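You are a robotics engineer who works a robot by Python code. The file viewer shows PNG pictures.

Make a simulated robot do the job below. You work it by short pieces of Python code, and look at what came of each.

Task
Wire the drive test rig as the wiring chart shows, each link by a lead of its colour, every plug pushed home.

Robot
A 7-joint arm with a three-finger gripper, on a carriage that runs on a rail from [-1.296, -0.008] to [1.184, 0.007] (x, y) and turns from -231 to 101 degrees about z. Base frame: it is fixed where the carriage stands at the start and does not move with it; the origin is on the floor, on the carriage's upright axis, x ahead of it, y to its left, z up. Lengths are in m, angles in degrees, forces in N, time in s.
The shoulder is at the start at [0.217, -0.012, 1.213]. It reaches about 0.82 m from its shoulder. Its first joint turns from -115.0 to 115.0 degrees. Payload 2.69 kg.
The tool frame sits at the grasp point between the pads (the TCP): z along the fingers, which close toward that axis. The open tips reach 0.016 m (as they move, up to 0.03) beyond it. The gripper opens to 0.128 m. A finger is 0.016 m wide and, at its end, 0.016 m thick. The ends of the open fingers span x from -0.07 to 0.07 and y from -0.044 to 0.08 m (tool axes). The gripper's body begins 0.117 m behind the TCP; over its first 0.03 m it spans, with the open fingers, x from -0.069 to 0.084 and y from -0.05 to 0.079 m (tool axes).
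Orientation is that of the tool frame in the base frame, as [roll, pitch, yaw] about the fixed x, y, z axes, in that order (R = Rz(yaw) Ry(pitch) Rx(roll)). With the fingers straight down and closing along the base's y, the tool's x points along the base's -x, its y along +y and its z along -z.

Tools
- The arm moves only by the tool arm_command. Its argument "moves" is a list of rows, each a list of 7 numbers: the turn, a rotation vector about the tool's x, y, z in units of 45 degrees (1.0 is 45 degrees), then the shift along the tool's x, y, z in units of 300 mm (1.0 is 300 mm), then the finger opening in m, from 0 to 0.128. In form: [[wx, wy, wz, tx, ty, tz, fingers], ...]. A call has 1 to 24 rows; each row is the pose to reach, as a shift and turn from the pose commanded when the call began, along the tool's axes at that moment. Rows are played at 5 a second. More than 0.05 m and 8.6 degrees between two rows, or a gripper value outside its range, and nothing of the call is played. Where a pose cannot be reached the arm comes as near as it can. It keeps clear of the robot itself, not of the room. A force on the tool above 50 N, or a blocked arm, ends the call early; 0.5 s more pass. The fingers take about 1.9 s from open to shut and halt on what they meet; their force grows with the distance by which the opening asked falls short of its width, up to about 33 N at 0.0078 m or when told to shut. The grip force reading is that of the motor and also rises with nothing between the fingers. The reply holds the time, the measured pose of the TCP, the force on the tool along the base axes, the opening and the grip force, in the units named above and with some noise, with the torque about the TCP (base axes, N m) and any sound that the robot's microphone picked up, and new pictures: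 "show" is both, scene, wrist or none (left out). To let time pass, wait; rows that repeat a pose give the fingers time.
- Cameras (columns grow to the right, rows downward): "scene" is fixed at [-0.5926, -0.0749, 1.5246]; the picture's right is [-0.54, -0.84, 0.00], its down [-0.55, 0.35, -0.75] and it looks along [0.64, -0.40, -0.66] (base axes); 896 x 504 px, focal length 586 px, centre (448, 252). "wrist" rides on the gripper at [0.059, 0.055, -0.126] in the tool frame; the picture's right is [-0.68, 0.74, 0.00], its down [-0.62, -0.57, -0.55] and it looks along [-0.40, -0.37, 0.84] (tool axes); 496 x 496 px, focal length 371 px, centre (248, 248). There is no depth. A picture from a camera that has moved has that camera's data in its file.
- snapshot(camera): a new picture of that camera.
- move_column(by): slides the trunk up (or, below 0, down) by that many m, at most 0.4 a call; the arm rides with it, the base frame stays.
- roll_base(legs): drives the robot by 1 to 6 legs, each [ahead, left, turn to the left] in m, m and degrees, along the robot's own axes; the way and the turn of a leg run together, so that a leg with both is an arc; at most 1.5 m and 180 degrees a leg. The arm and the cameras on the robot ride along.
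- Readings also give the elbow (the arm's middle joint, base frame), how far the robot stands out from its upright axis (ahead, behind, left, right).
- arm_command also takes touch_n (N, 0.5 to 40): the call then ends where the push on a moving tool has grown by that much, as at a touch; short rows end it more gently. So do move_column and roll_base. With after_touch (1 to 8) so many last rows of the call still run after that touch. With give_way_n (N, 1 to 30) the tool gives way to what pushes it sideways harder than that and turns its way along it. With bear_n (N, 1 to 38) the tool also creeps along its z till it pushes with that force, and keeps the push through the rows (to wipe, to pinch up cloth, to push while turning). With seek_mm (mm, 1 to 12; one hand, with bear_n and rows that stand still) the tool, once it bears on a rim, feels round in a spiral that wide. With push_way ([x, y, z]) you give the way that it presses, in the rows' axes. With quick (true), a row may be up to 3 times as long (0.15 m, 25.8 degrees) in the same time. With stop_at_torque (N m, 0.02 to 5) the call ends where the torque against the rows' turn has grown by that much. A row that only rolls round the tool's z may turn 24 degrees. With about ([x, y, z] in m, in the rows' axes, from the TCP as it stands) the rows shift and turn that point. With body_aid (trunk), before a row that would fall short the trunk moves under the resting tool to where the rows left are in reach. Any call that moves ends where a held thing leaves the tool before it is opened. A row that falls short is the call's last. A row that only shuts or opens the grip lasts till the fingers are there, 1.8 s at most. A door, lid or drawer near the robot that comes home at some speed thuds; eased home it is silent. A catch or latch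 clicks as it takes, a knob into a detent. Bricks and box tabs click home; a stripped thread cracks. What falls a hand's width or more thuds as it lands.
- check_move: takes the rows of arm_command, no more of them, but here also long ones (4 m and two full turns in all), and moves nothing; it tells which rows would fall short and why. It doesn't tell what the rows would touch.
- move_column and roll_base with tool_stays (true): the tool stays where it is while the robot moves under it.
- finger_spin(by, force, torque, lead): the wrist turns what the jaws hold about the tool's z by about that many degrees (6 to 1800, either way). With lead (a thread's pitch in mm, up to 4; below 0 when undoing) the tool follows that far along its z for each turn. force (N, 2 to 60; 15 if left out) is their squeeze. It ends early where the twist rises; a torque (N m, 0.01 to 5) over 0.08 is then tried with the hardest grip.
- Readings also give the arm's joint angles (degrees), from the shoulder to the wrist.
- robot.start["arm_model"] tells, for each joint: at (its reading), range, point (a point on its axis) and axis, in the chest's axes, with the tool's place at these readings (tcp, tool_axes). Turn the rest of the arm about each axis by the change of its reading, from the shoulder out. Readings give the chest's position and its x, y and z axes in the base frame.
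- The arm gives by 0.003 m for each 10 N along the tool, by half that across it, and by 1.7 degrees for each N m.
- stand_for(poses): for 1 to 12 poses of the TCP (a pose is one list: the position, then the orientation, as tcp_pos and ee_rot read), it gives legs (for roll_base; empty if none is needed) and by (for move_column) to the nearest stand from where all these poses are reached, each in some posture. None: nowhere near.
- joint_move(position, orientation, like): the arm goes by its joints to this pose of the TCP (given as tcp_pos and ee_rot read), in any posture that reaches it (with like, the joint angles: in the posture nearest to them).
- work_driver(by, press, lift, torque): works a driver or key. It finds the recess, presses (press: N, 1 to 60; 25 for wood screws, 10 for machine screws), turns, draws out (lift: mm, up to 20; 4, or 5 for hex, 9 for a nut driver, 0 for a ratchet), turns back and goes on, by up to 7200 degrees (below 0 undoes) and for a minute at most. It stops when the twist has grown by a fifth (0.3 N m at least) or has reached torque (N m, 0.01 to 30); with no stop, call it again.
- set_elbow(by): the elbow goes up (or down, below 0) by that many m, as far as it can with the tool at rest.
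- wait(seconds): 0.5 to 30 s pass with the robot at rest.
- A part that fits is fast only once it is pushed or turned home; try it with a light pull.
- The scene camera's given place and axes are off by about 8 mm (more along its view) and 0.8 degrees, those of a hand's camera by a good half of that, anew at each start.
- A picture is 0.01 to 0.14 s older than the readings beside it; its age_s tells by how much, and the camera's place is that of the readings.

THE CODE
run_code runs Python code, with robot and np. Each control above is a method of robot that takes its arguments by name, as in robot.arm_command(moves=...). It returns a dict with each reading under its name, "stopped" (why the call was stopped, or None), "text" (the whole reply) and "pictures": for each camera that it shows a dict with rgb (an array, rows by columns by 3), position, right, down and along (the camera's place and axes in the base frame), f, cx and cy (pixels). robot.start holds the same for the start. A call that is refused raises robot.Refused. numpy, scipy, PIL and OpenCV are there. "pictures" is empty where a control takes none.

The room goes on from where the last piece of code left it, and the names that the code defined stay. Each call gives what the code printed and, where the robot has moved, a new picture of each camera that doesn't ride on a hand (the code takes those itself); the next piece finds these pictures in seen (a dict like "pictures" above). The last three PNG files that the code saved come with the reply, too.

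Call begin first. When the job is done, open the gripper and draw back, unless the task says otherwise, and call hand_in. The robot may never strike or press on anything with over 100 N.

Request:
begin()

```text
The code runs in /workdir/runs/start0.
time_s: 0.0
tcp_pos: [0.3576, -0.2553, 1.061]
ee_rot: [-180.0, 0.0, -180.0]
force: [0.0, 0.2, 0.2]
torque: [0.0, -0.02, -0.02]
gripper_width: 0.1281
gripper_force: 0.0
joint angles: [4.2, 55.7, 15.1, 126.1, -11.8, 45.0, -71.6]
elbow: [0.2714, -0.1057, 1.5008]
trunk travel left (down, up): [-0.85, 0.14]
robot x, y, heading: [-0.0037, -0.0019, -0.2]
stands out: [1.394, 1.507, 0.219, 0.311]
chest position: [-0.0001, -0.0005, 1.2331]
chest axes: [[1.0, 0.0, 0.0], [0.0, 1.0, 0.0], [0.0, 0.0, 1.0]]
at 0 s; pictures: scene
```

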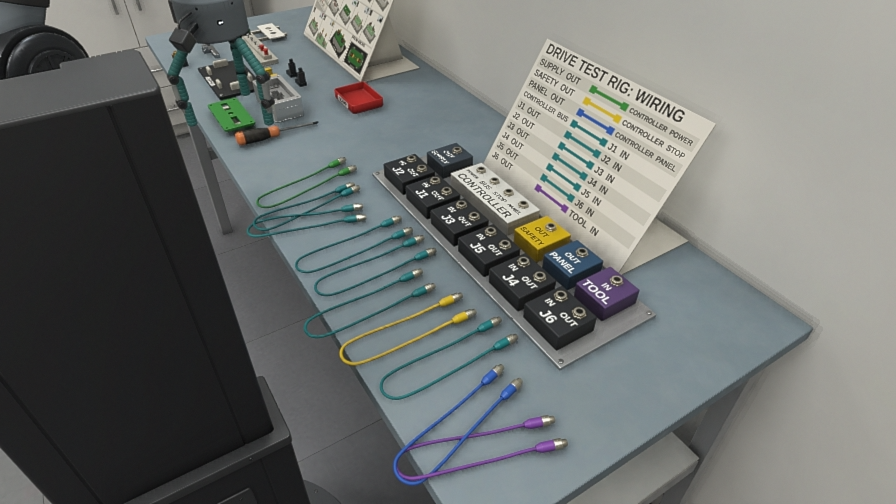

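```python
from PIL import Image
print({k:(v if k not in('pictures',) else list(v.keys())) for k,v in robot.start.items()})
p=robot.start['pictures']['scene']
im=Image.fromarray(p['rgb'])
im.crop((360,20,740,380)).resize((1330,1260),Image.LANCZOS).save('a.png')
r=robot.snapshot(camera='wrist')
print(r.keys())
w=r['pictures']['wrist']
Image.fromarray(w['rgb']).save('w.png')
print({k:v for k,v in w.items() if k!='rgb'})
im.crop((230,140,600,500)).resize((1295,1260),Image.LANCZOS).save('b.png')
```

```text
{'stopped': None, 'text': 'time_s: 0.0\ntcp_pos: [0.3576, -0.2553, 1.061]\nee_rot: [-180.0, 0.0, -180.0]\nforce: [0.0, 0.2, 0.2]\ntorque: [0.0, -0.02, -0.02]\ngripper_width: 0.1281\ngripper_force: 0.0\njoint angles: [4.2, 55.7, 15.1, 126.1, -11.8, 45.0, -71.6]\nelbow: [0.2714, -0.1057, 1.5008]\ntrunk travel left (down, up): [-0.85, 0.14]\nrobot x, y, heading: [-0.0037, -0.0019, -0.2]\nstands out: [1.394, 1.507, 0.219, 0.311]\nchest position: [-0.0001, -0.0005, 1.2331]\nchest axes: [[1.0, 0.0, 0.0], [0.0, 1.0, 0.0], [0.0, 0.0, 1.0]]', 'time_s': 0.0, 'tcp_pos': [0.3576, -0.2553, 1.061], 'ee_rot': [-180.0, 0.0, -180.0], 'force': [0.0, 0.2, 0.2], 'torque': [0.0, -0.02, -0.02], 'gripper_width': 0.1281, 'gripper_force': 0.0, 'joint angles': [4.2, 55.7, 15.1, 126.1, -11.8, 45.0, -71.6], 'elbow': [0.2714, -0.1057, 1.5008], 'trunk travel left (down, up)': [-0.85, 0.14], 'robot x, y, heading': [-0.0037, -0.0019, -0.2], 'stands out': [1.394, 1.507, 0.219, 0.311], 'chest position': [-0.0001, -0.0005, 1.2331], 'chest axes': [[1.0, 0.0, 0.0], [0.0, 1.0, 0.0], [0.0, 0.0, 1.0]], 'pictures': ['scene', 'wrist'], 'arm_model': {'at': [4.25, 55.72, 15.11, 126.11, -11.76, 45.05, -71.62], 'range': [[-112.0, 112.0], [-135.0, 135.0], [-18.0, 155.0], [2.0, 147.0], [-164.0, 164.0], [-164.0, 164.0],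 [-172.0, 172.0]], 'point': [[0.06, 0.0, -0.1], [0.2166, -0.0116, -0.02], [0.2166, -0.0116, 0.0], [0.271, -0.1058, 0.2681], [0.3081, -0.1699, 0.232], [0.3578, -0.2559, 0.1084], [0.3578, -0.2559, 0.0384]], 'axis': [[0.0, 0.0, -1.0], [0.0, 0.0, -1.0], [0.8657, 0.5006, 0.0], [0.8657, 0.5006, 0.0], [0.3136, -0.5423, -0.7795], [0.8219, 0.2722, -0.5004], [0.0, -0.0008, -1.0]], 'slides': [False, False, False, False, False, False, False], 'tcp': [0.3578, -0.2561, -0.1716], 'tool_axes': [[-1.0, 0.0006, 0.0], [0.0006, 1.0, -0.0008], [0.0, -0.0008, -1.0]]}}
dict_keys(['stopped', 'text', 'taken', 'pictures'])
{'position': array([ 0.2984, -0.2021,  1.1877]), 'right': array([0.6778, 0.7353, 0.    ]), 'down': array([ 0.6145, -0.5665,  0.549 ]), 'along': array([ 0.4037, -0.3721, -0.8358]), 'f': 370.7, 'cx': 248.0, 'cy': 248.0, 'age_s': 0.049}
at 0 s; pictures: a.png, w.png, b.png
```

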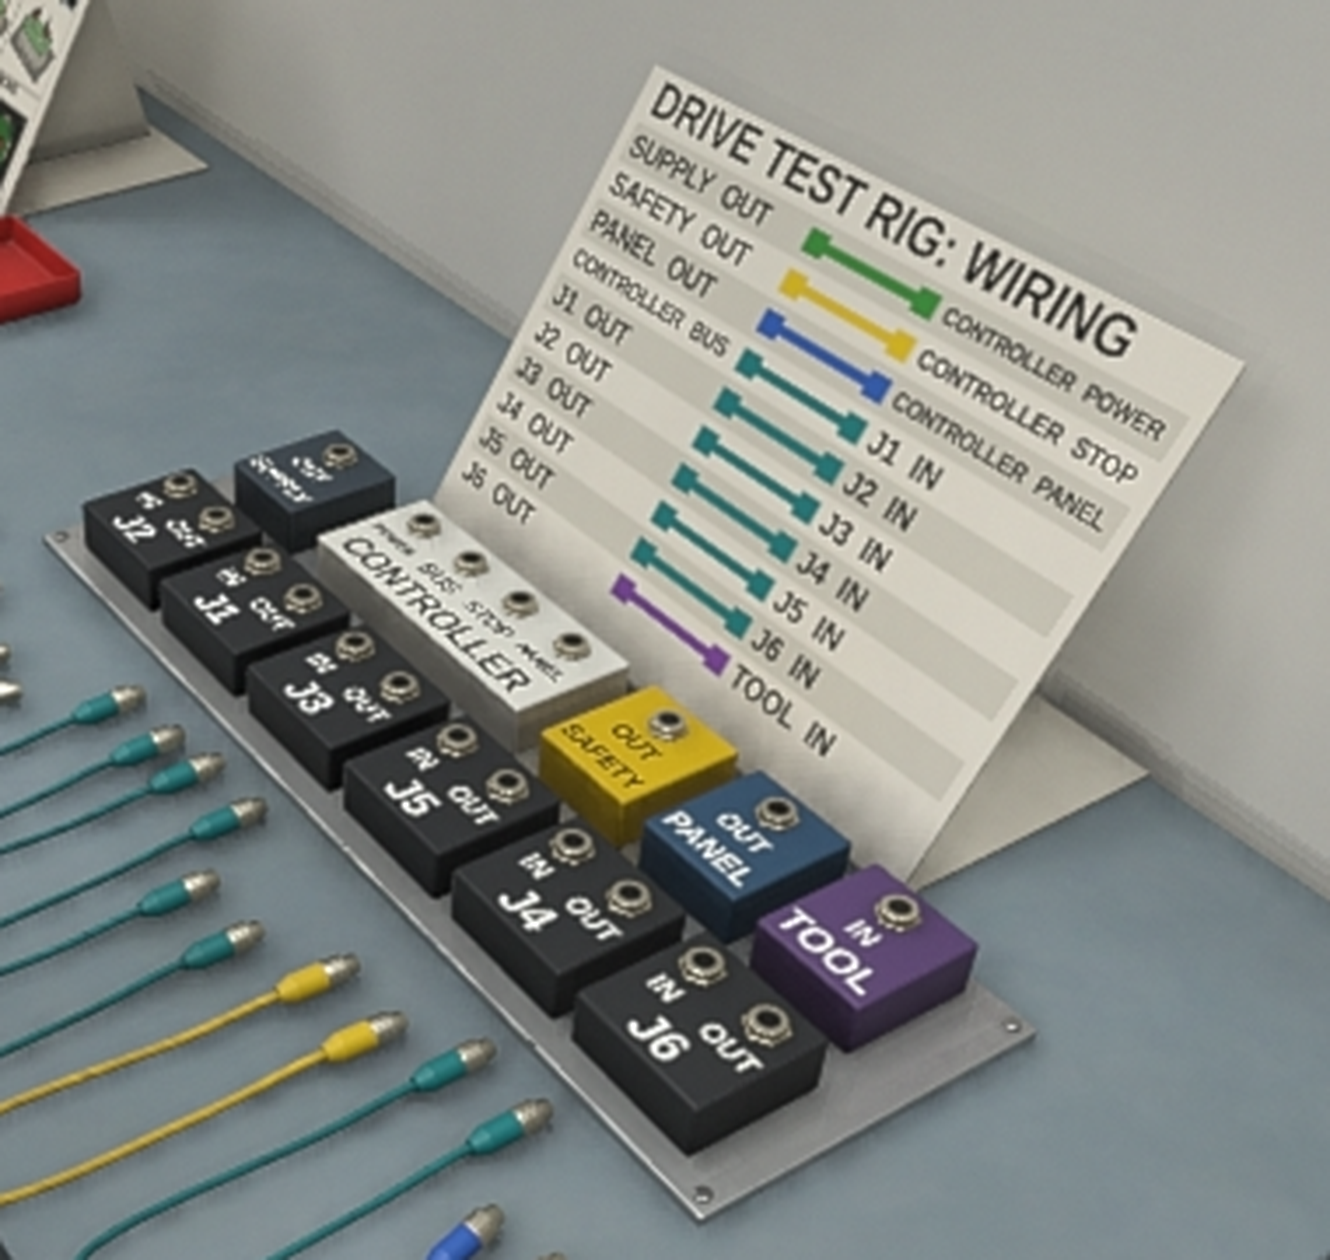

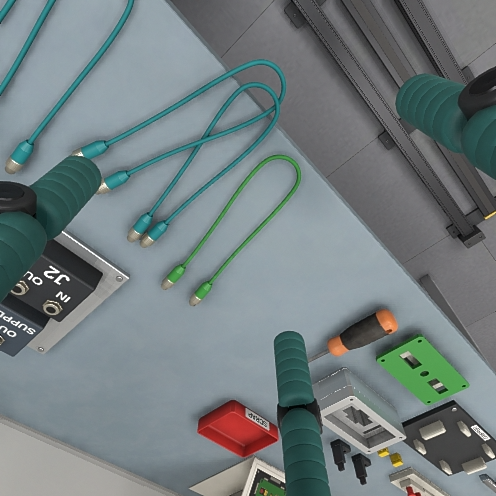

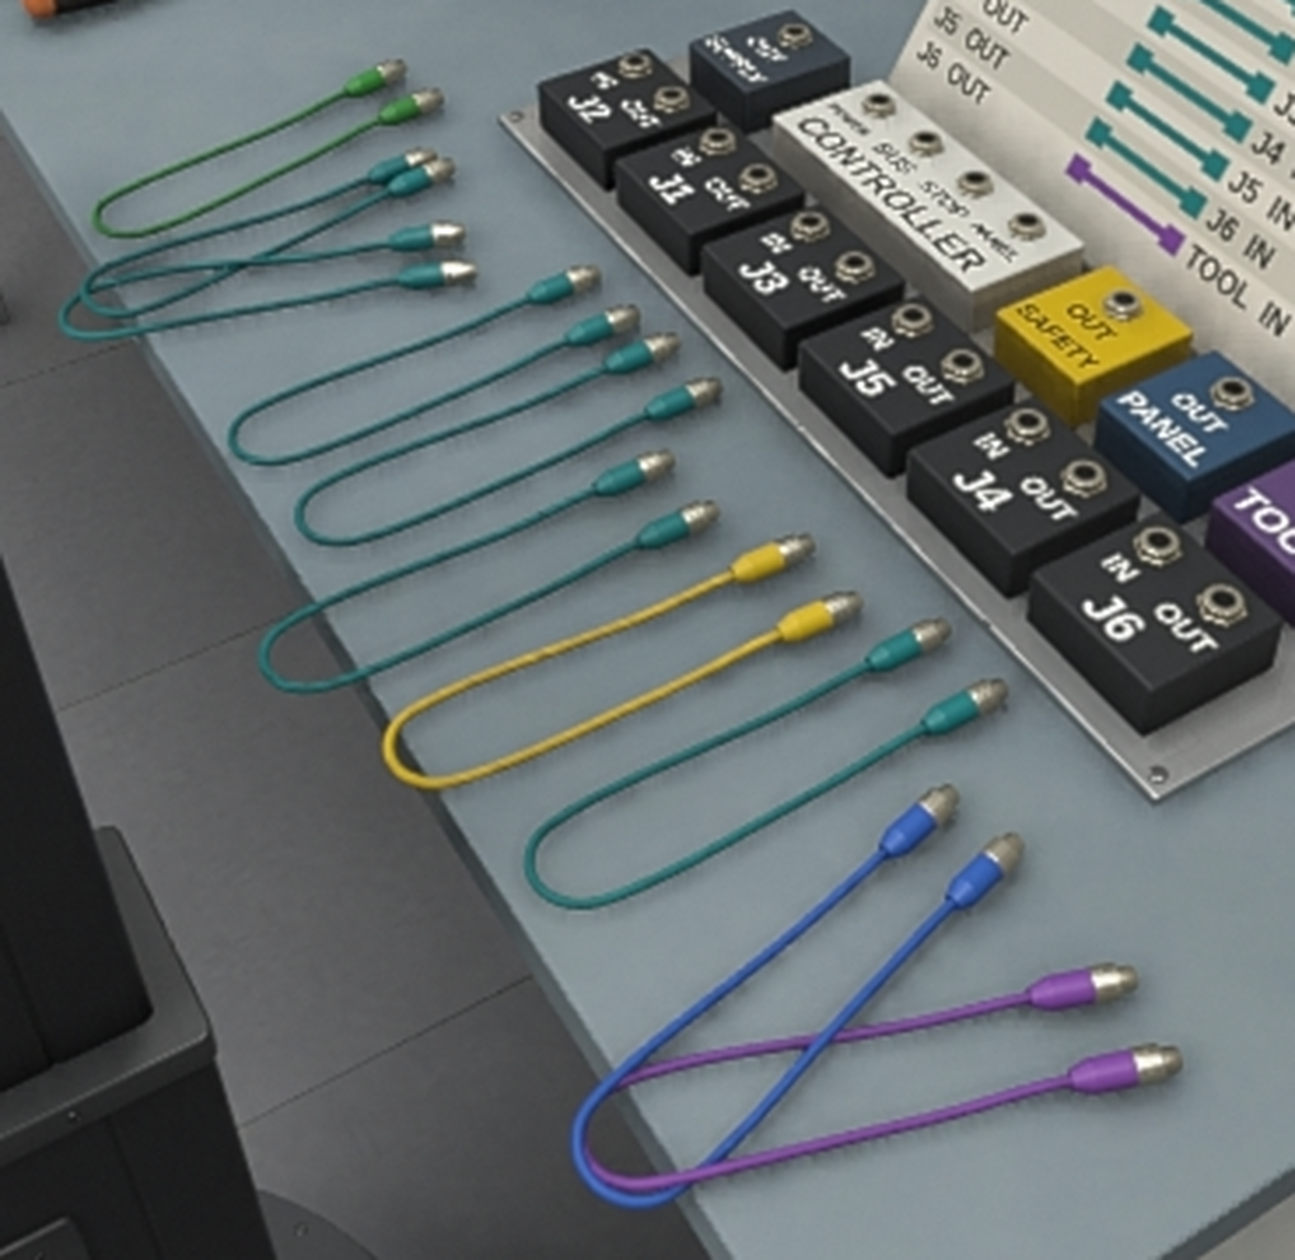

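```python
import time, cv2
from scipy.spatial.transform import Rotation as Rot, Slerp
np.set_printoptions(precision=4,suppress=True,linewidth=150)
def ray(c,u,v):
    d=np.array(c['along'])+np.array(c['right'])*(u-c['cx'])/c['f']+np.array(c['down'])*(v-c['cy'])/c['f']
    return np.array(c['position'],float),d/np.linalg.norm(d)
def onz(c,u,v,z):
    o,d=ray(c,u,v); return o+d*(z-o[2])/d[2]
def proj(c,P):
    d=np.asarray(P,float)-np.array(c['position']); z=d@np.array(c['along'])
    return np.stack([c['cx']+c['f']*(d@np.array(c['right']))/z,c['cy']+c['f']*(d@np.array(c['down']))/z],-1)
def tri(obs):
    A=np.zeros((3,3));b=np.zeros(3)
    for c,u,v in obs:
        o,d=ray(c,u,v);M=np.eye(3)-np.outer(d,d);A+=M;b+=M@o
    P=np.linalg.solve(A,b)
    return P,[np.round(proj(c,P)-[u,v],1) for c,u,v in obs]
S0=robot.start['pictures']['scene'];W0=w
print(S0['position'],S0['right'],S0['down'],S0['along'])
print(tri([(S0,377,173.5),(W0,123,277)]))
print(tri([(S0,411.5,158.5),(W0,52,308)]))
print(tri([(S0,343,160),(W0,195,302)]))
print(tri([(S0,244,137),(W0,390,320)]))
for n,(u,v) in dict(plate1=(561,368),plate2=(656,315),plate0=(373,174),edge1=(440,500),edge2=(230,210),corner=(812,330)).items():
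    print(n,onz(S0,u,v,0.76),onz(S0,u,v,0.80))
```

```text
[-0.5926 -0.0749  1.5246] [-0.5366 -0.8439  0.    ] [-0.5538  0.3521 -0.7545] [ 0.6367 -0.4049 -0.6562]
(array([ 0.406 , -0.5233,  0.8083]), [array([-0.6,  0.9]), array([-1. ,  1.8])])
(array([ 0.3643, -0.59  ,  0.8484]), [array([-0.1,  0.1]), array([-0.2,  0.3])])
(array([ 0.4979, -0.4848,  0.8084]), [array([-0.4,  0.5]), array([-0.5,  0.9])])
(array([ 0.6872, -0.3119,  0.8261]), [array([-4.2,  1.5]), array([-6.5,  4.1])])
plate1 [-0.1907 -0.5475  0.76  ] [-0.2117 -0.5228  0.8   ]
plate2 [-0.1917 -0.7663  0.76  ] [-0.2127 -0.7301  0.8   ]
plate0 [ 0.4794 -0.5478  0.76  ] [ 0.4233 -0.5231  0.8   ]
edge1 [-0.2717 -0.2663  0.76  ] [-0.2885 -0.2563  0.8   ]
edge2 [ 0.52   -0.2223  0.76  ] [ 0.4618 -0.2146  0.8   ]
corner [-0.3607 -0.9666  0.76  ] [-0.3729 -0.92    0.8   ]
at 0 s; pictures: none, as the robot has not moved
```

```python
ST={'r':robot.start,'g':0.128}
def upd(r):
    if 'tcp_pos' in r: ST['r']=r
    return r
def pose(r=None):
    r=r or ST['r']; return np.array(r['tcp_pos'],float),Rot.from_euler('xyz',r['ee_rot'],degrees=True).as_matrix()
def brief(r):
    print('t',r.get('time_s'),'p',r.get('tcp_pos'),'rot',r.get('ee_rot'),'F',r.get('force'),'T',r.get('torque'),'w',r.get('gripper_width'),'gf',r.get('gripper_force'),'stop',r.get('stopped'))
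    known=('time_s','tcp_pos','ee_rot','force','torque','gripper_width','gripper_force','joint angles','elbow','trunk travel','robot x','stands out','chest')
    for l in r['text'].split('\n'):
        if not l.startswith(known): print('   >>',l)
def mkrow(p0,R0,p,R,g):
    return [float(x) for x in list(Rot.from_matrix(R0.T@R).as_rotvec(degrees=True)/45)+list(R0.T@(p-p0)/0.3)]+[float(g)]
def interp(p0,R0,p1,R1,step=0.03,ang=7):
    rv=Rot.from_matrix(R0.T@R1).as_rotvec()
    n=max(1,int(np.ceil(max(np.linalg.norm(p1-p0)/step,np.degrees(np.linalg.norm(rv))/ang))))
    return [(p0+(p1-p0)*k/n,R0@Rot.from_rotvec(rv*k/n).as_matrix()) for k in range(1,n+1)]
def check(way):
    p0,R0=pose()
    rows=[mkrow(p0,R0,np.array(p,float),R,ST['g']) for p,R in way]
    return robot.check_move(moves=rows)['text']
def follow(path,g=None,verbose=True,**kw):
    if g is not None: ST['g']=g
    r=None
    for i in range(0,len(path),24):
        p0,R0=pose()
        rows=[mkrow(p0,R0,p,R,ST['g']) for p,R in path[i:i+24]]
        r=upd(robot.arm_command(moves=rows,**kw))
        if r['stopped']: break
        pe=np.linalg.norm(pose()[0]-path[min(i+23,len(path)-1)][0])
        if pe>0.015: print('FELL SHORT',pe); break
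    if verbose: brief(r)
    return r
def goto(p=None,R=None,g=None,step=0.03,ang=7,verbose=True,**kw):
    p0,R0=pose()
    p=p0 if p is None else np.array(p,float); R=R0 if R is None else R
    return follow(interp(p0,R0,p,R,step,ang),g,verbose,**kw)
def grip(g,n=1,verbose=True):
    ST['g']=g
    r=upd(robot.arm_command(moves=[[0,0,0,0,0,0,g]]*n))
    if verbose: brief(r)
    return r
PICS={}
def snap(name=None,cam='wrist',save=True,scale=2):
    c=robot.snapshot(camera=cam)['pictures'][cam]
    c=dict(c); c['pose']=pose(); c['width']=ST['r']['gripper_width']
    if name:
        PICS[name]=c
        if save:
            im=Image.fromarray(c['rgb']); im.resize((im.width*scale,im.height*scale),Image.LANCZOS).save(name+'.png')
    return c
def Rz(a): return Rot.from_euler('z',a,degrees=True).as_matrix()
def Rx(a): return Rot.from_euler('x',a,degrees=True).as_matrix()
def Ry(a): return Rot.from_euler('y',a,degrees=True).as_matrix()
Rdown=np.array([[-1,0,0],[0,1,0],[0,0,-1.]])
print(check([([0.36,-0.40,1.0],Rdown),([0.36,-0.42,0.93],Rdown)]))
r=goto([0.40,-0.42,0.95],Rdown)
c=snap('w1')
print(r['joint angles'])
```

```text
every row is in reach
t 1.9 p [0.4004, -0.4217, 0.9497] rot [179.8, -0.2, 180.0] F [-0.5, -0.3, -0.6] T [-0.01, -0.02, 0.01] w 0.1281 gf 0.2 stop None
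   >> joints allow a turn about the tool's z of: [260.0, -110.0]
[21.0, 41.2, 49.9, 91.8, -11.7, 44.8, -73.8]
at 2 s; pictures: scene, w1.png
```

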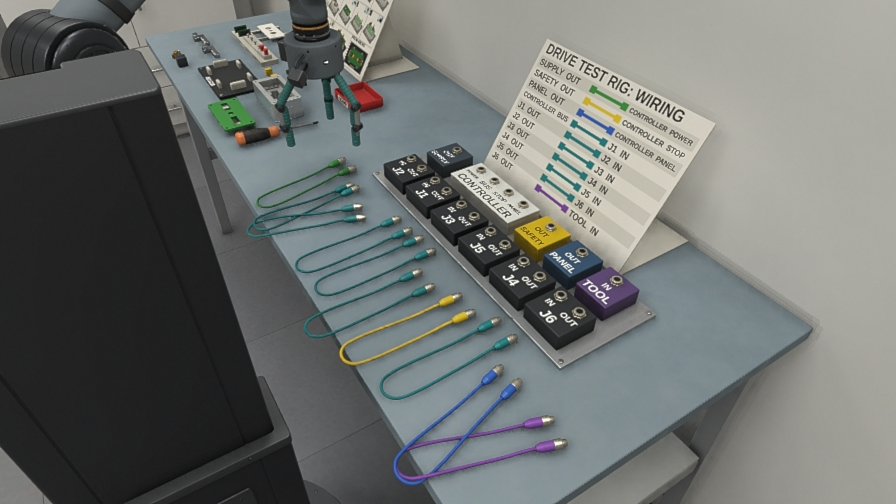

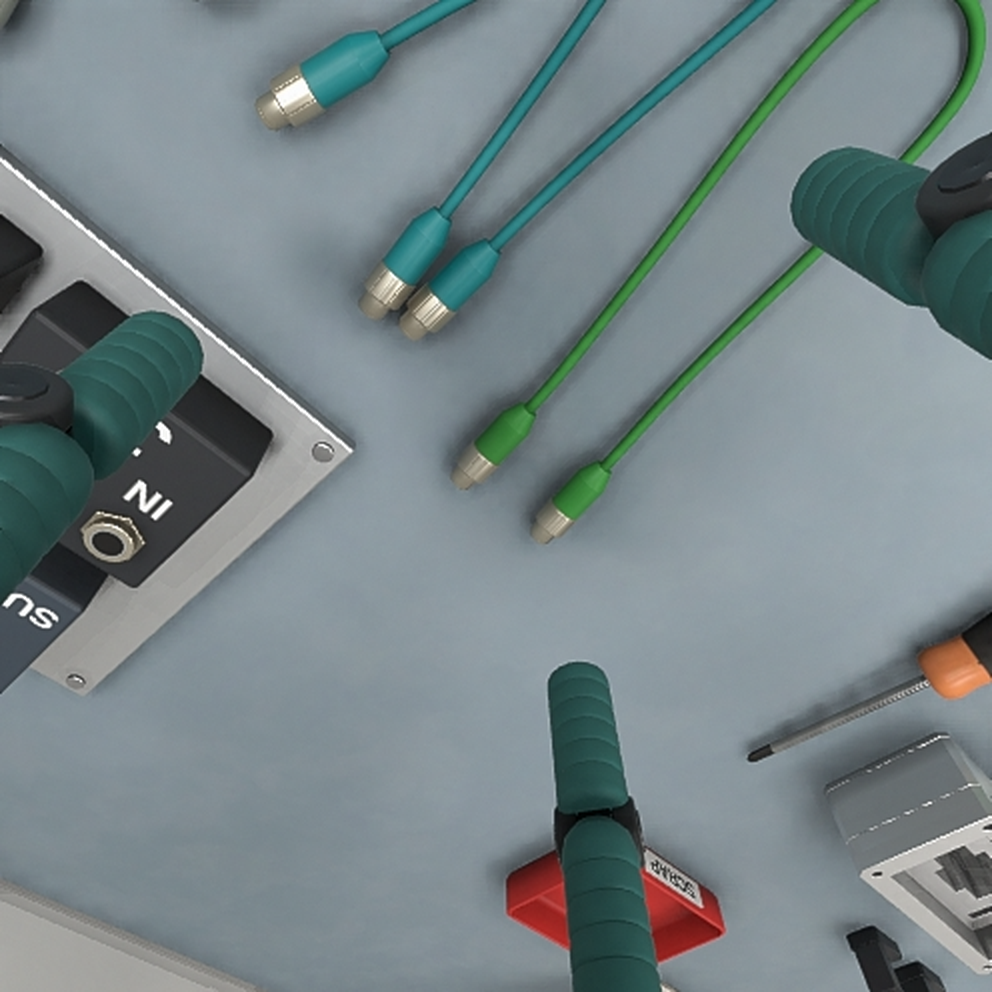

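```python
ims=[];sc=[]
for g in [0.06,0.03,0.015,0.0]:
    r=grip(g,2)
    c=snap('g%d'%int(g*1000),save=False); ims.append(c['rgb'])
    s=snap('sg%d'%int(g*1000),'scene',save=False); sc.append(s['rgb'][0:180,250:390])
Image.fromarray(np.vstack([np.hstack(ims[:2]),np.hstack(ims[2:])])).resize((1488,1488),Image.LANCZOS).save('a.png')
Image.fromarray(np.hstack(sc)).resize((560*3,540),Image.LANCZOS).save('b.png')
r=goto([0.40,-0.30,1.08],Rdown,g=0.128)
```

```text
t 3.2 p [0.3996, -0.4206, 0.9502] rot [-179.9, 0.1, 179.9] F [0.7, 0.6, 0.2] T [0.0, -0.01, -0.01] w 0.0597 gf 0.1 stop None
   >> mean force: [-0.17, -0.11, -0.1]
   >> joints allow a turn about the tool's z of: [260.0, -110.0]
t 4.2 p [0.3996, -0.4206, 0.9502] rot [-179.9, 0.1, 179.9] F [0.2, 1.0, -0.2] T [0.01, 0.02, -0.01] w 0.0295 gf 0.0 stop None
   >> mean force: [-0.09, 0.02, 0.15]
   >> joints allow a turn about the tool's z of: [260.0, -110.0]
t 5.0 p [0.3996, -0.4206, 0.9502] rot [-179.9, 0.1, 179.9] F [-0.1, 0.2, -0.1] T [0.01, 0.0, -0.01] w 0.015 gf 0.0 stop None
   >> mean force: [-0.02, -0.05, 0.09]
   >> joints allow a turn about the tool's z of: [260.0, -110.0]
t 5.8 p [0.3996, -0.4206, 0.9502] rot [-179.9, 0.1, 179.9] F [0.0, 0.0, 0.2] T [0.04, 0.02, 0.0] w 0.0022 gf 29.4 stop None
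   >> mean force: [0.08, 0.27, -0.5]
   >> joints allow a turn about the tool's z of: [260.0, -110.0]
t 7.7 p [0.4005, -0.3002, 1.0792] rot [180.0, 0.0, -180.0] F [0.5, 0.3, -0.4] T [0.02, 0.02, 0.01] w 0.128 gf 0.1 stop None
   >> joints allow a turn about the tool's z of: [250.0, -110.0]
at 8 s; pictures: scene, a.png, b.png
```

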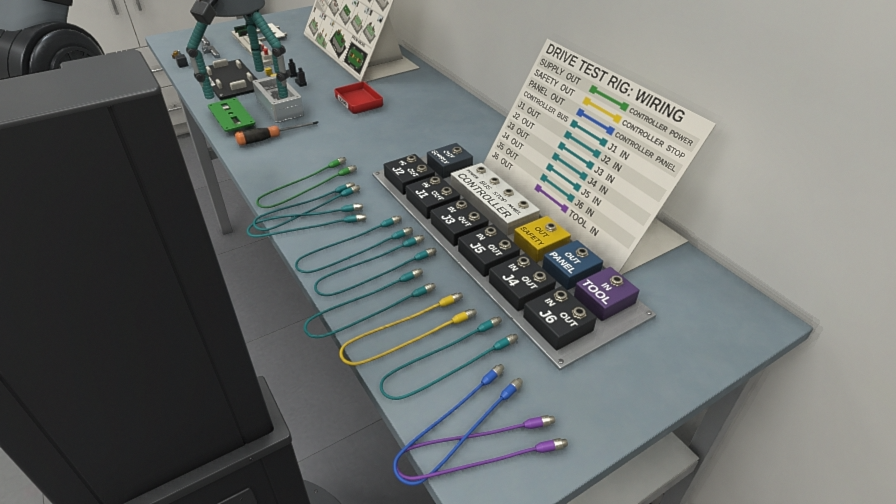

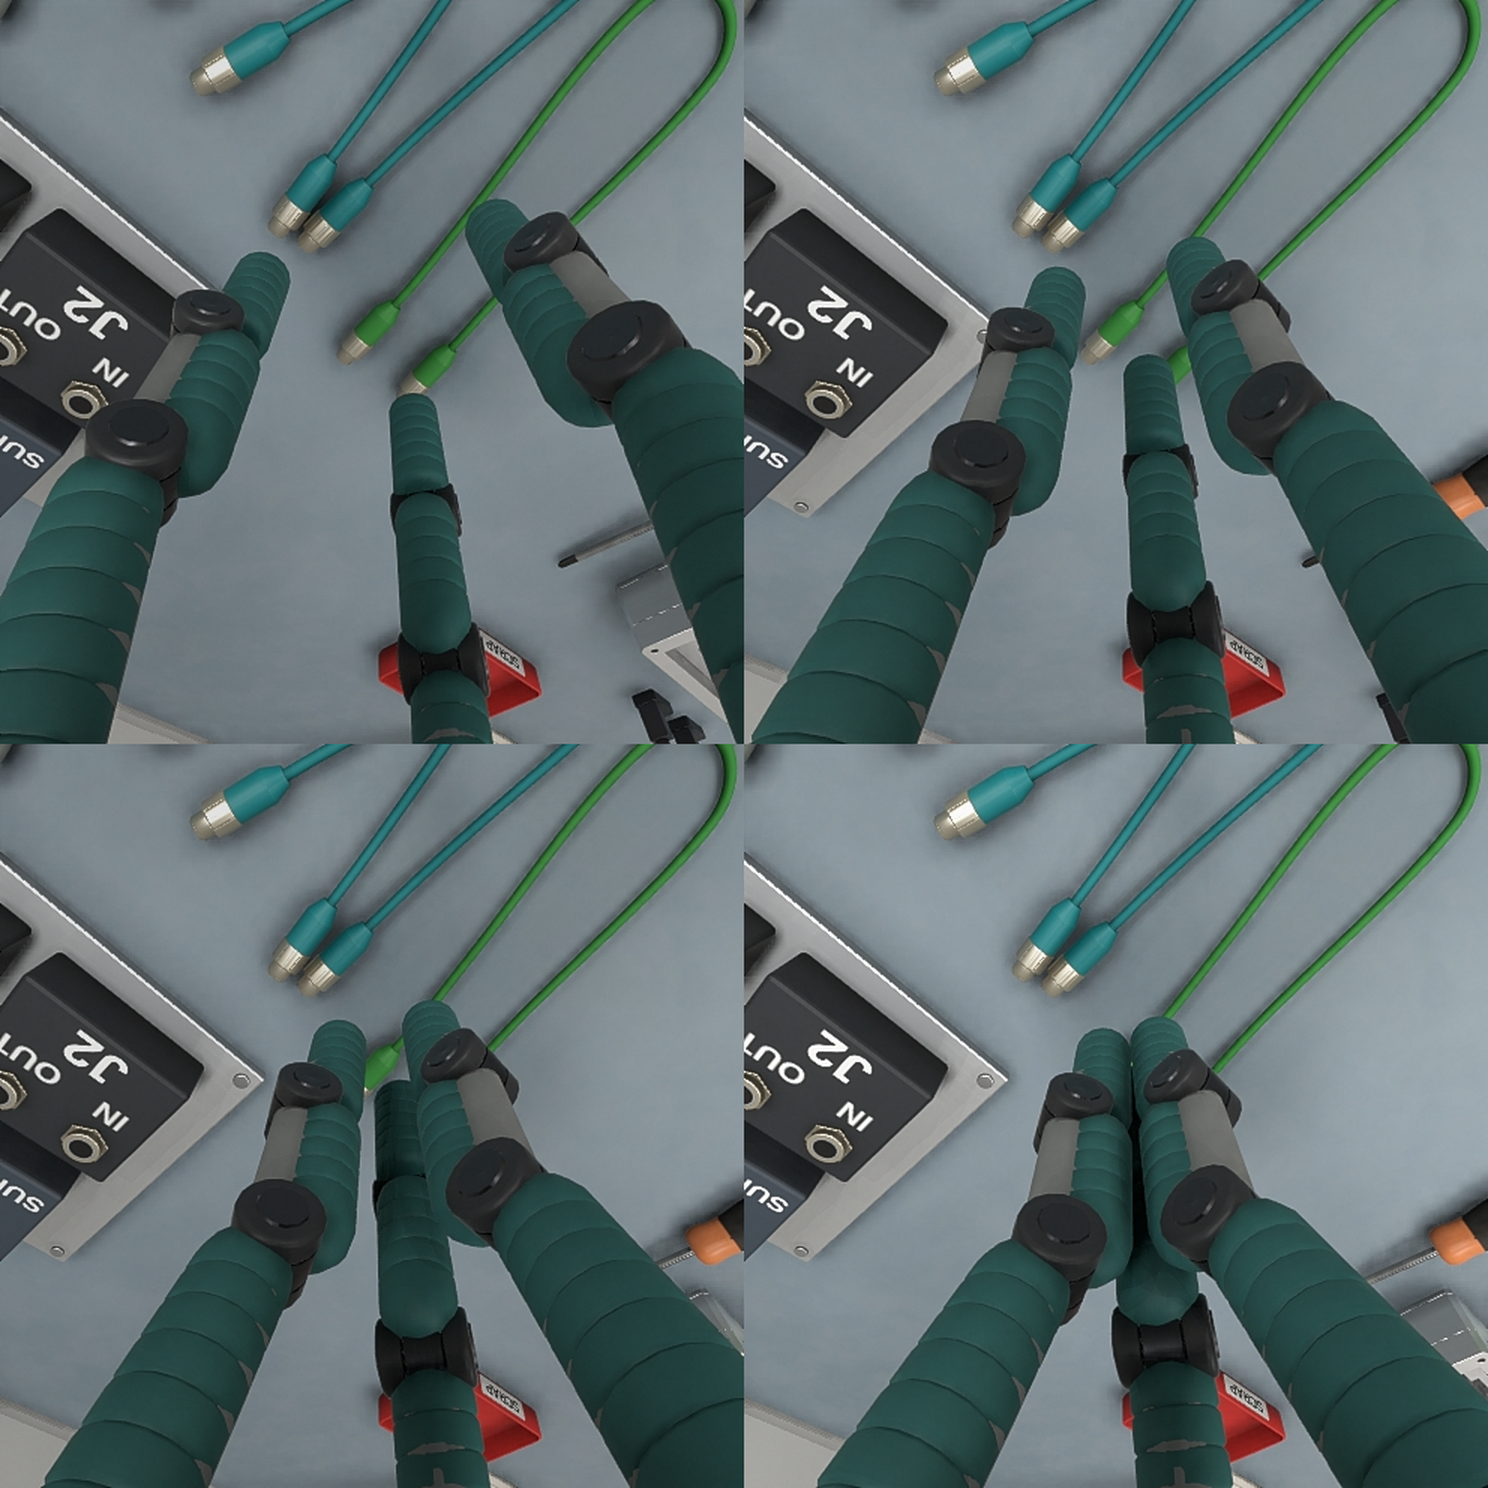

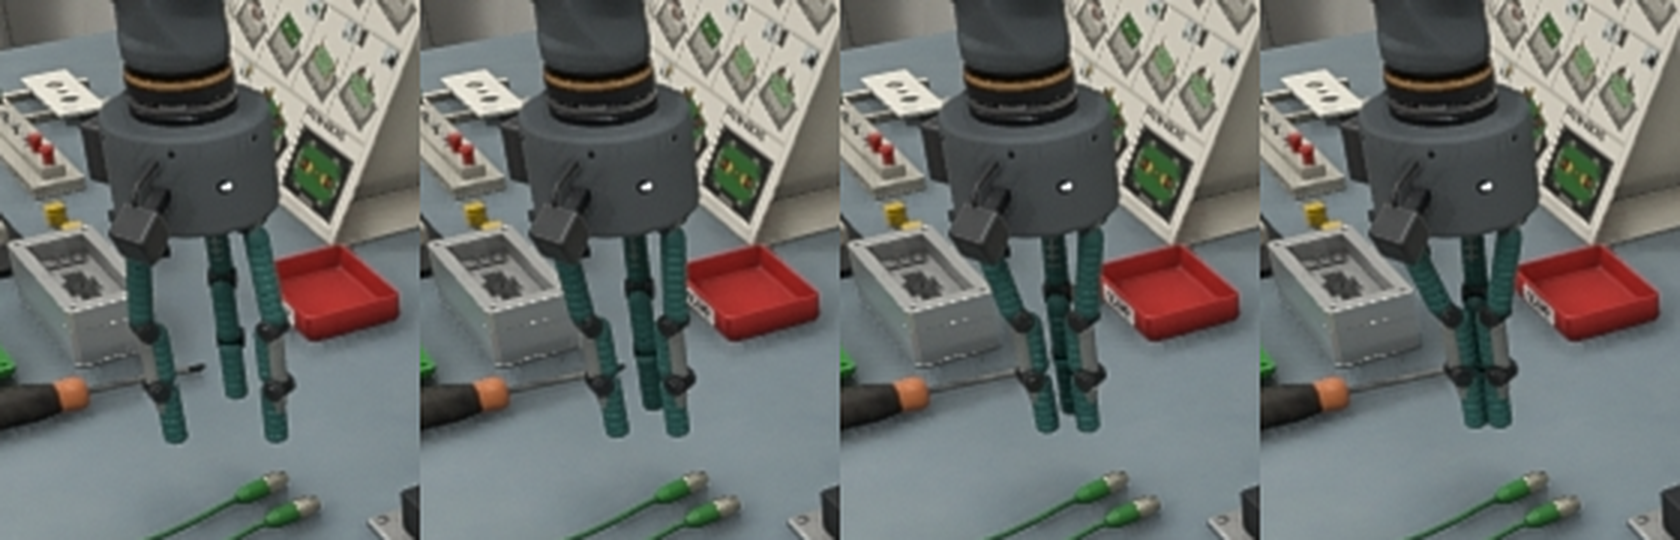

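```python
r=upd(robot.roll_base(legs=[[0,0,-45]]))
brief(r); print(r['text'])
```

```text
t 10.2 p [0.0721, -0.4962, 1.0781] rot [180.0, 0.0, 135.1] F [0.2, -0.1, 0.1] T [0.02, 0.01, 0.02] w 0.128 gf 0.1 stop None
time_s: 10.2
tcp_pos: [0.0721, -0.4962, 1.0781]
ee_rot: [180.0, 0.0, 135.1]
force: [0.2, -0.1, 0.1]
torque: [0.02, 0.01, 0.02]
gripper_width: 0.128
gripper_force: 0.1
joint angles: [10.4, 45.3, 20.6, 111.5, -14.8, 56.1, -70.6]
elbow: [0.1102, -0.3059, 1.4909]
trunk travel left (down, up): [-0.85, 0.14]
robot x, y, heading: [-0.0005, 0.0015, -44.9]
stands out: [1.067, 1.146, 1.076, 1.157]
chest position: [0.0001, -0.0004, 1.2331]
chest axes: [[0.7078, -0.7064, 0.0], [0.7064, 0.7078, -0.0002], [0.0002, 0.0001, 1.0]]
at 10 s; pictures: scene
```

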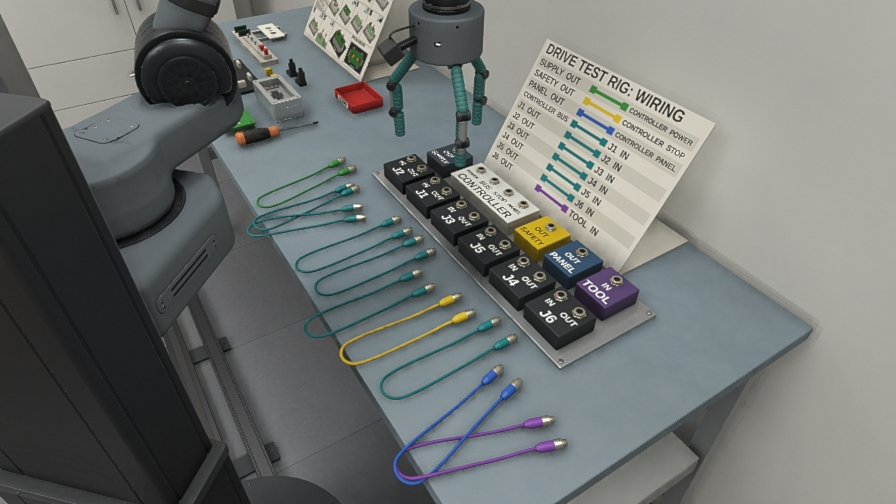

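```python
r=upd(robot.roll_base(legs=[[0,0,-45]]))
brief(r); print(r['joint angles'],r['robot x, y, heading'])
s=r['pictures']['scene']; Image.fromarray(s['rgb']).save('a.png')
p,R=pose()
# tool z pointing down/forward so it is square to the scene camera's view
Rt=Rot.from_rotvec(np.radians(-35)*np.array(S0['right'])).as_matrix()@R
print(Rt)
print(check([([-0.33,-0.30,1.15],Rt)]))
```

```text
t 12.8 p [-0.2962, -0.4028, 1.0798] rot [179.9, 0.0, 90.4] F [-0.5, -0.8, 0.4] T [0.03, -0.01, 0.02] w 0.128 gf 0.0 stop None
[10.4, 45.3, 20.6, 111.5, -14.8, 56.1, -70.6] [-0.0002, -0.0006, -89.4]
[[ 0.0758  0.8726 -0.4825]
 [ 0.9473  0.088   0.3079]
 [ 0.3112 -0.4804 -0.82  ]]
every row is in reach
at 13 s; pictures: scene, a.png
```

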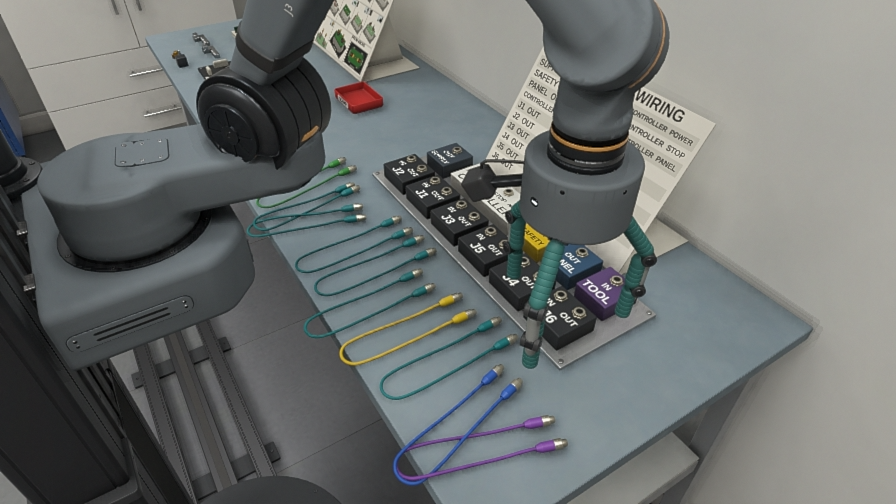

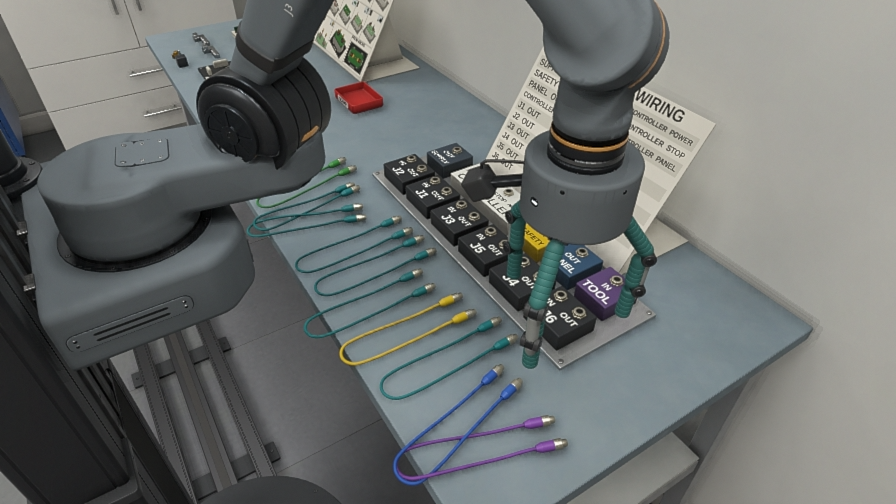

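```python
r=goto([-0.38,-0.27,1.20],Rt,g=0.02)
grip(0.02,3)
s=snap('fs20','scene',save=False)
p,R=pose(); uv=proj(s,p); print(uv)
def crop(c,uv,h,scale,name=None):
    u,v=[int(round(x)) for x in uv]
    im=Image.fromarray(c['rgb']).crop((u-h,v-h,u+h,v+h)).resize((2*h*scale,2*h*scale),Image.LANCZOS)
    if name: im.save(name)
    return im
crop(s,uv-[0,50],130,5,'a.png')
c=snap('g20')
```

```text
t 14.6 p [-0.3817, -0.2704, 1.1998] rot [-149.7, -17.9, 85.5] F [0.3, 0.2, -0.8] T [0.02, 0.0, 0.0] w 0.0197 gf 0.2 stop None
   >> joints allow a turn about the tool's z of: [230.0, -130.0]
t 15.3 p [-0.3816, -0.2709, 1.2002] rot [-149.8, -18.2, 85.5] F [-0.5, -0.1, -0.4] T [0.0, 0.0, 0.01] w 0.0197 gf 0.0 stop None
   >> mean force: [0.03, -0.35, -0.07]
   >> joints allow a turn about the tool's z of: [230.0, -130.0]
[519.6471 332.8664]
at 15 s; pictures: scene, a.png, g20.png
```

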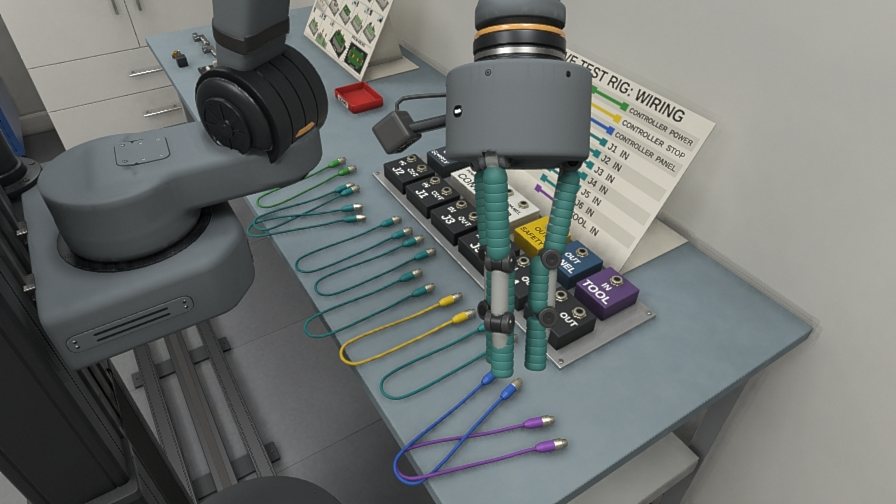

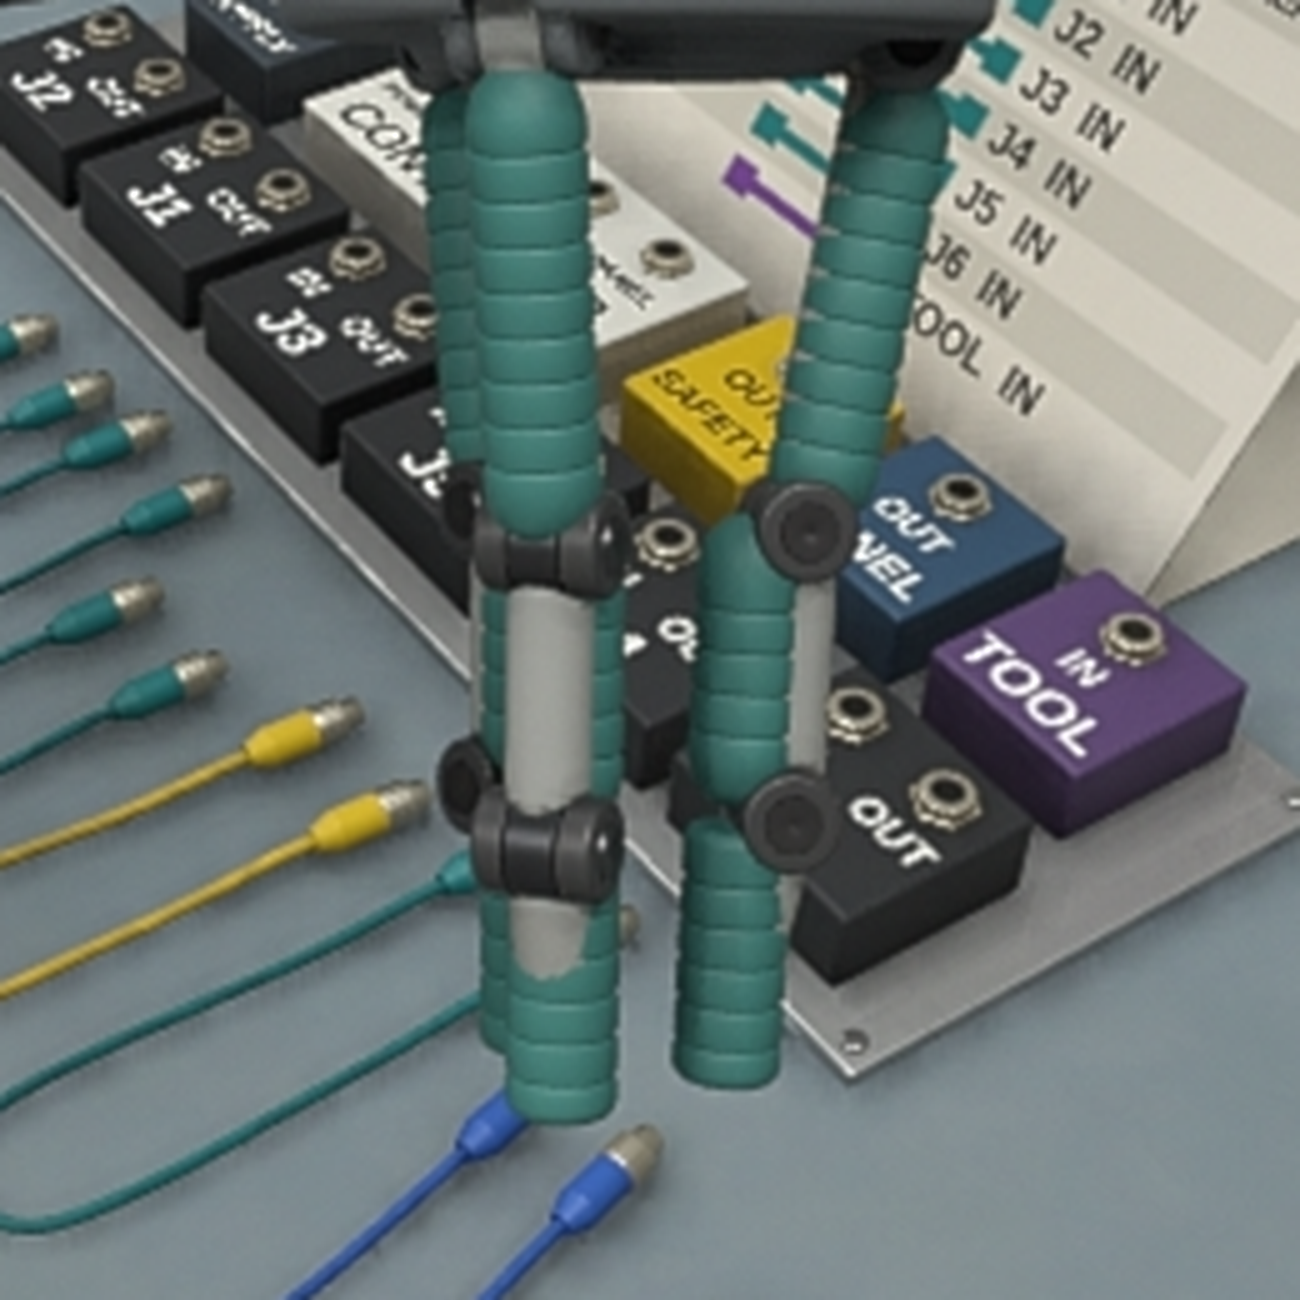

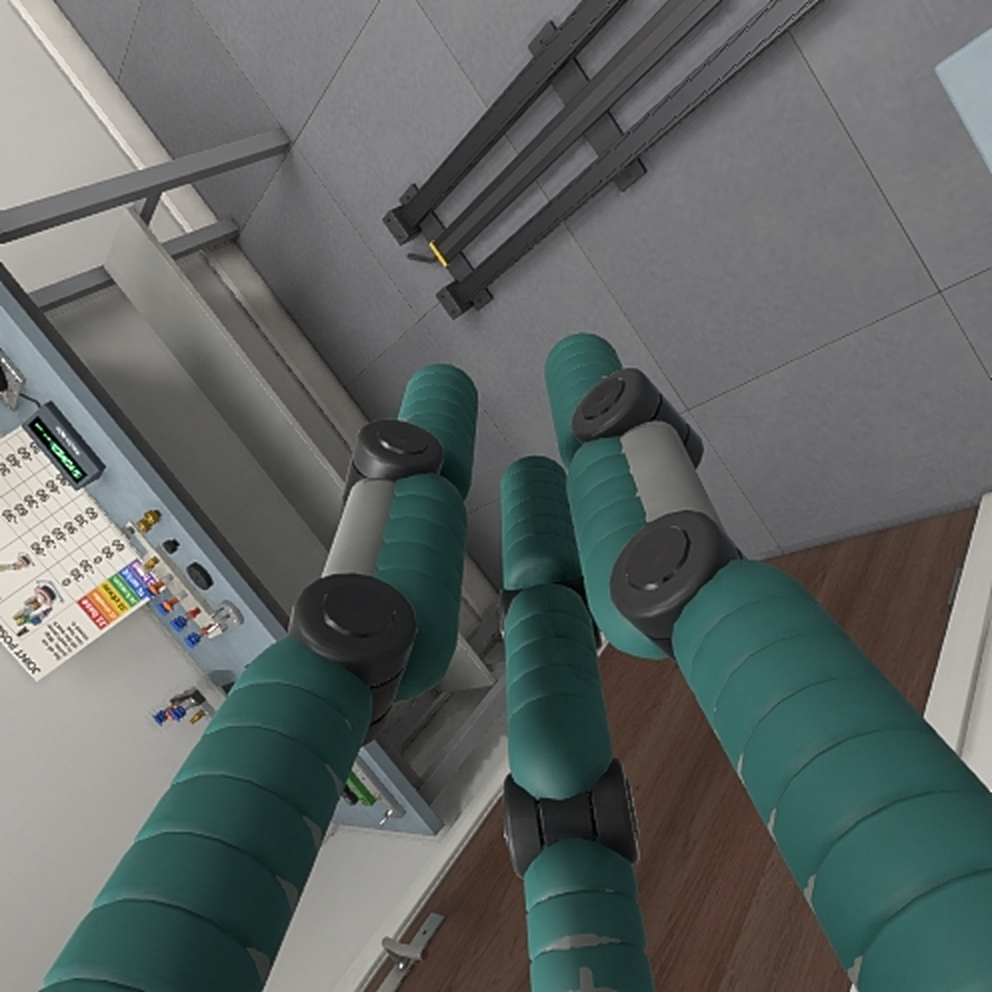

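```python
Rs=Rz(-47)@Rdown
r=goto([-0.25,-0.42,1.08],Rs,g=0.128)
print(check([([x,-0.56,0.96],Rs) for x in [-0.16,0.0,0.16,0.32]]))
ims=[]
for i,x in enumerate([-0.16,-0.04,0.08,0.20,0.32,0.42]):
    goto([x,-0.56,0.96],Rs,verbose=False); r=grip(0.128,2,verbose=False)
    print(r['tcp_pos'],r['ee_rot'],r['joint angles'])
    c=snap('s%d'%i,save=False); ims.append(c['rgb'][::-1,::-1])
Image.fromarray(np.vstack([np.hstack(ims[:3]),np.hstack(ims[3:])])).save('a.png')
```

```text
t 17.5 p [-0.2492, -0.4193, 1.0801] rot [-179.9, 0.0, 132.8] F [0.1, 0.0, 0.5] T [-0.01, 0.01, -0.01] w 0.1282 gf 0.0 stop None
   >> joints allow a turn about the tool's z of: [290.0, -80.0]
every row is in reach
[-0.1619, -0.5594, 0.9585] [-179.9, -0.3, 133.3] [-0.8, 26.5, 43.9, 103.4, -10.2, 38.0, -78.1]
[-0.0384, -0.5609, 0.9611] [-179.9, 0.2, 132.7] [-12.5, 25.0, 40.3, 111.2, -8.0, 32.7, -63.5]
[0.0805, -0.5598, 0.9613] [179.7, 0.1, 133.1] [-22.8, 20.7, 40.5, 110.7, -8.1, 33.5, -49.5]
[0.1994, -0.5611, 0.9601] [-179.8, 0.0, 133.1] [-35.2, 19.3, 44.7, 101.3, -10.3, 39.2, -36.8]
[0.3192, -0.5585, 0.9588] [-179.8, 0.1, 133.1] [-40.6, 11.1, 52.4, 83.2, -13.7, 51.5, -26.7]
[0.42, -0.5608, 0.9608] [179.6, -0.2, 132.9] [-41.9, 3.2, 65.6, 52.9, -19.8, 72.7, -24.3]
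at 29 s; pictures: scene, a.png
```

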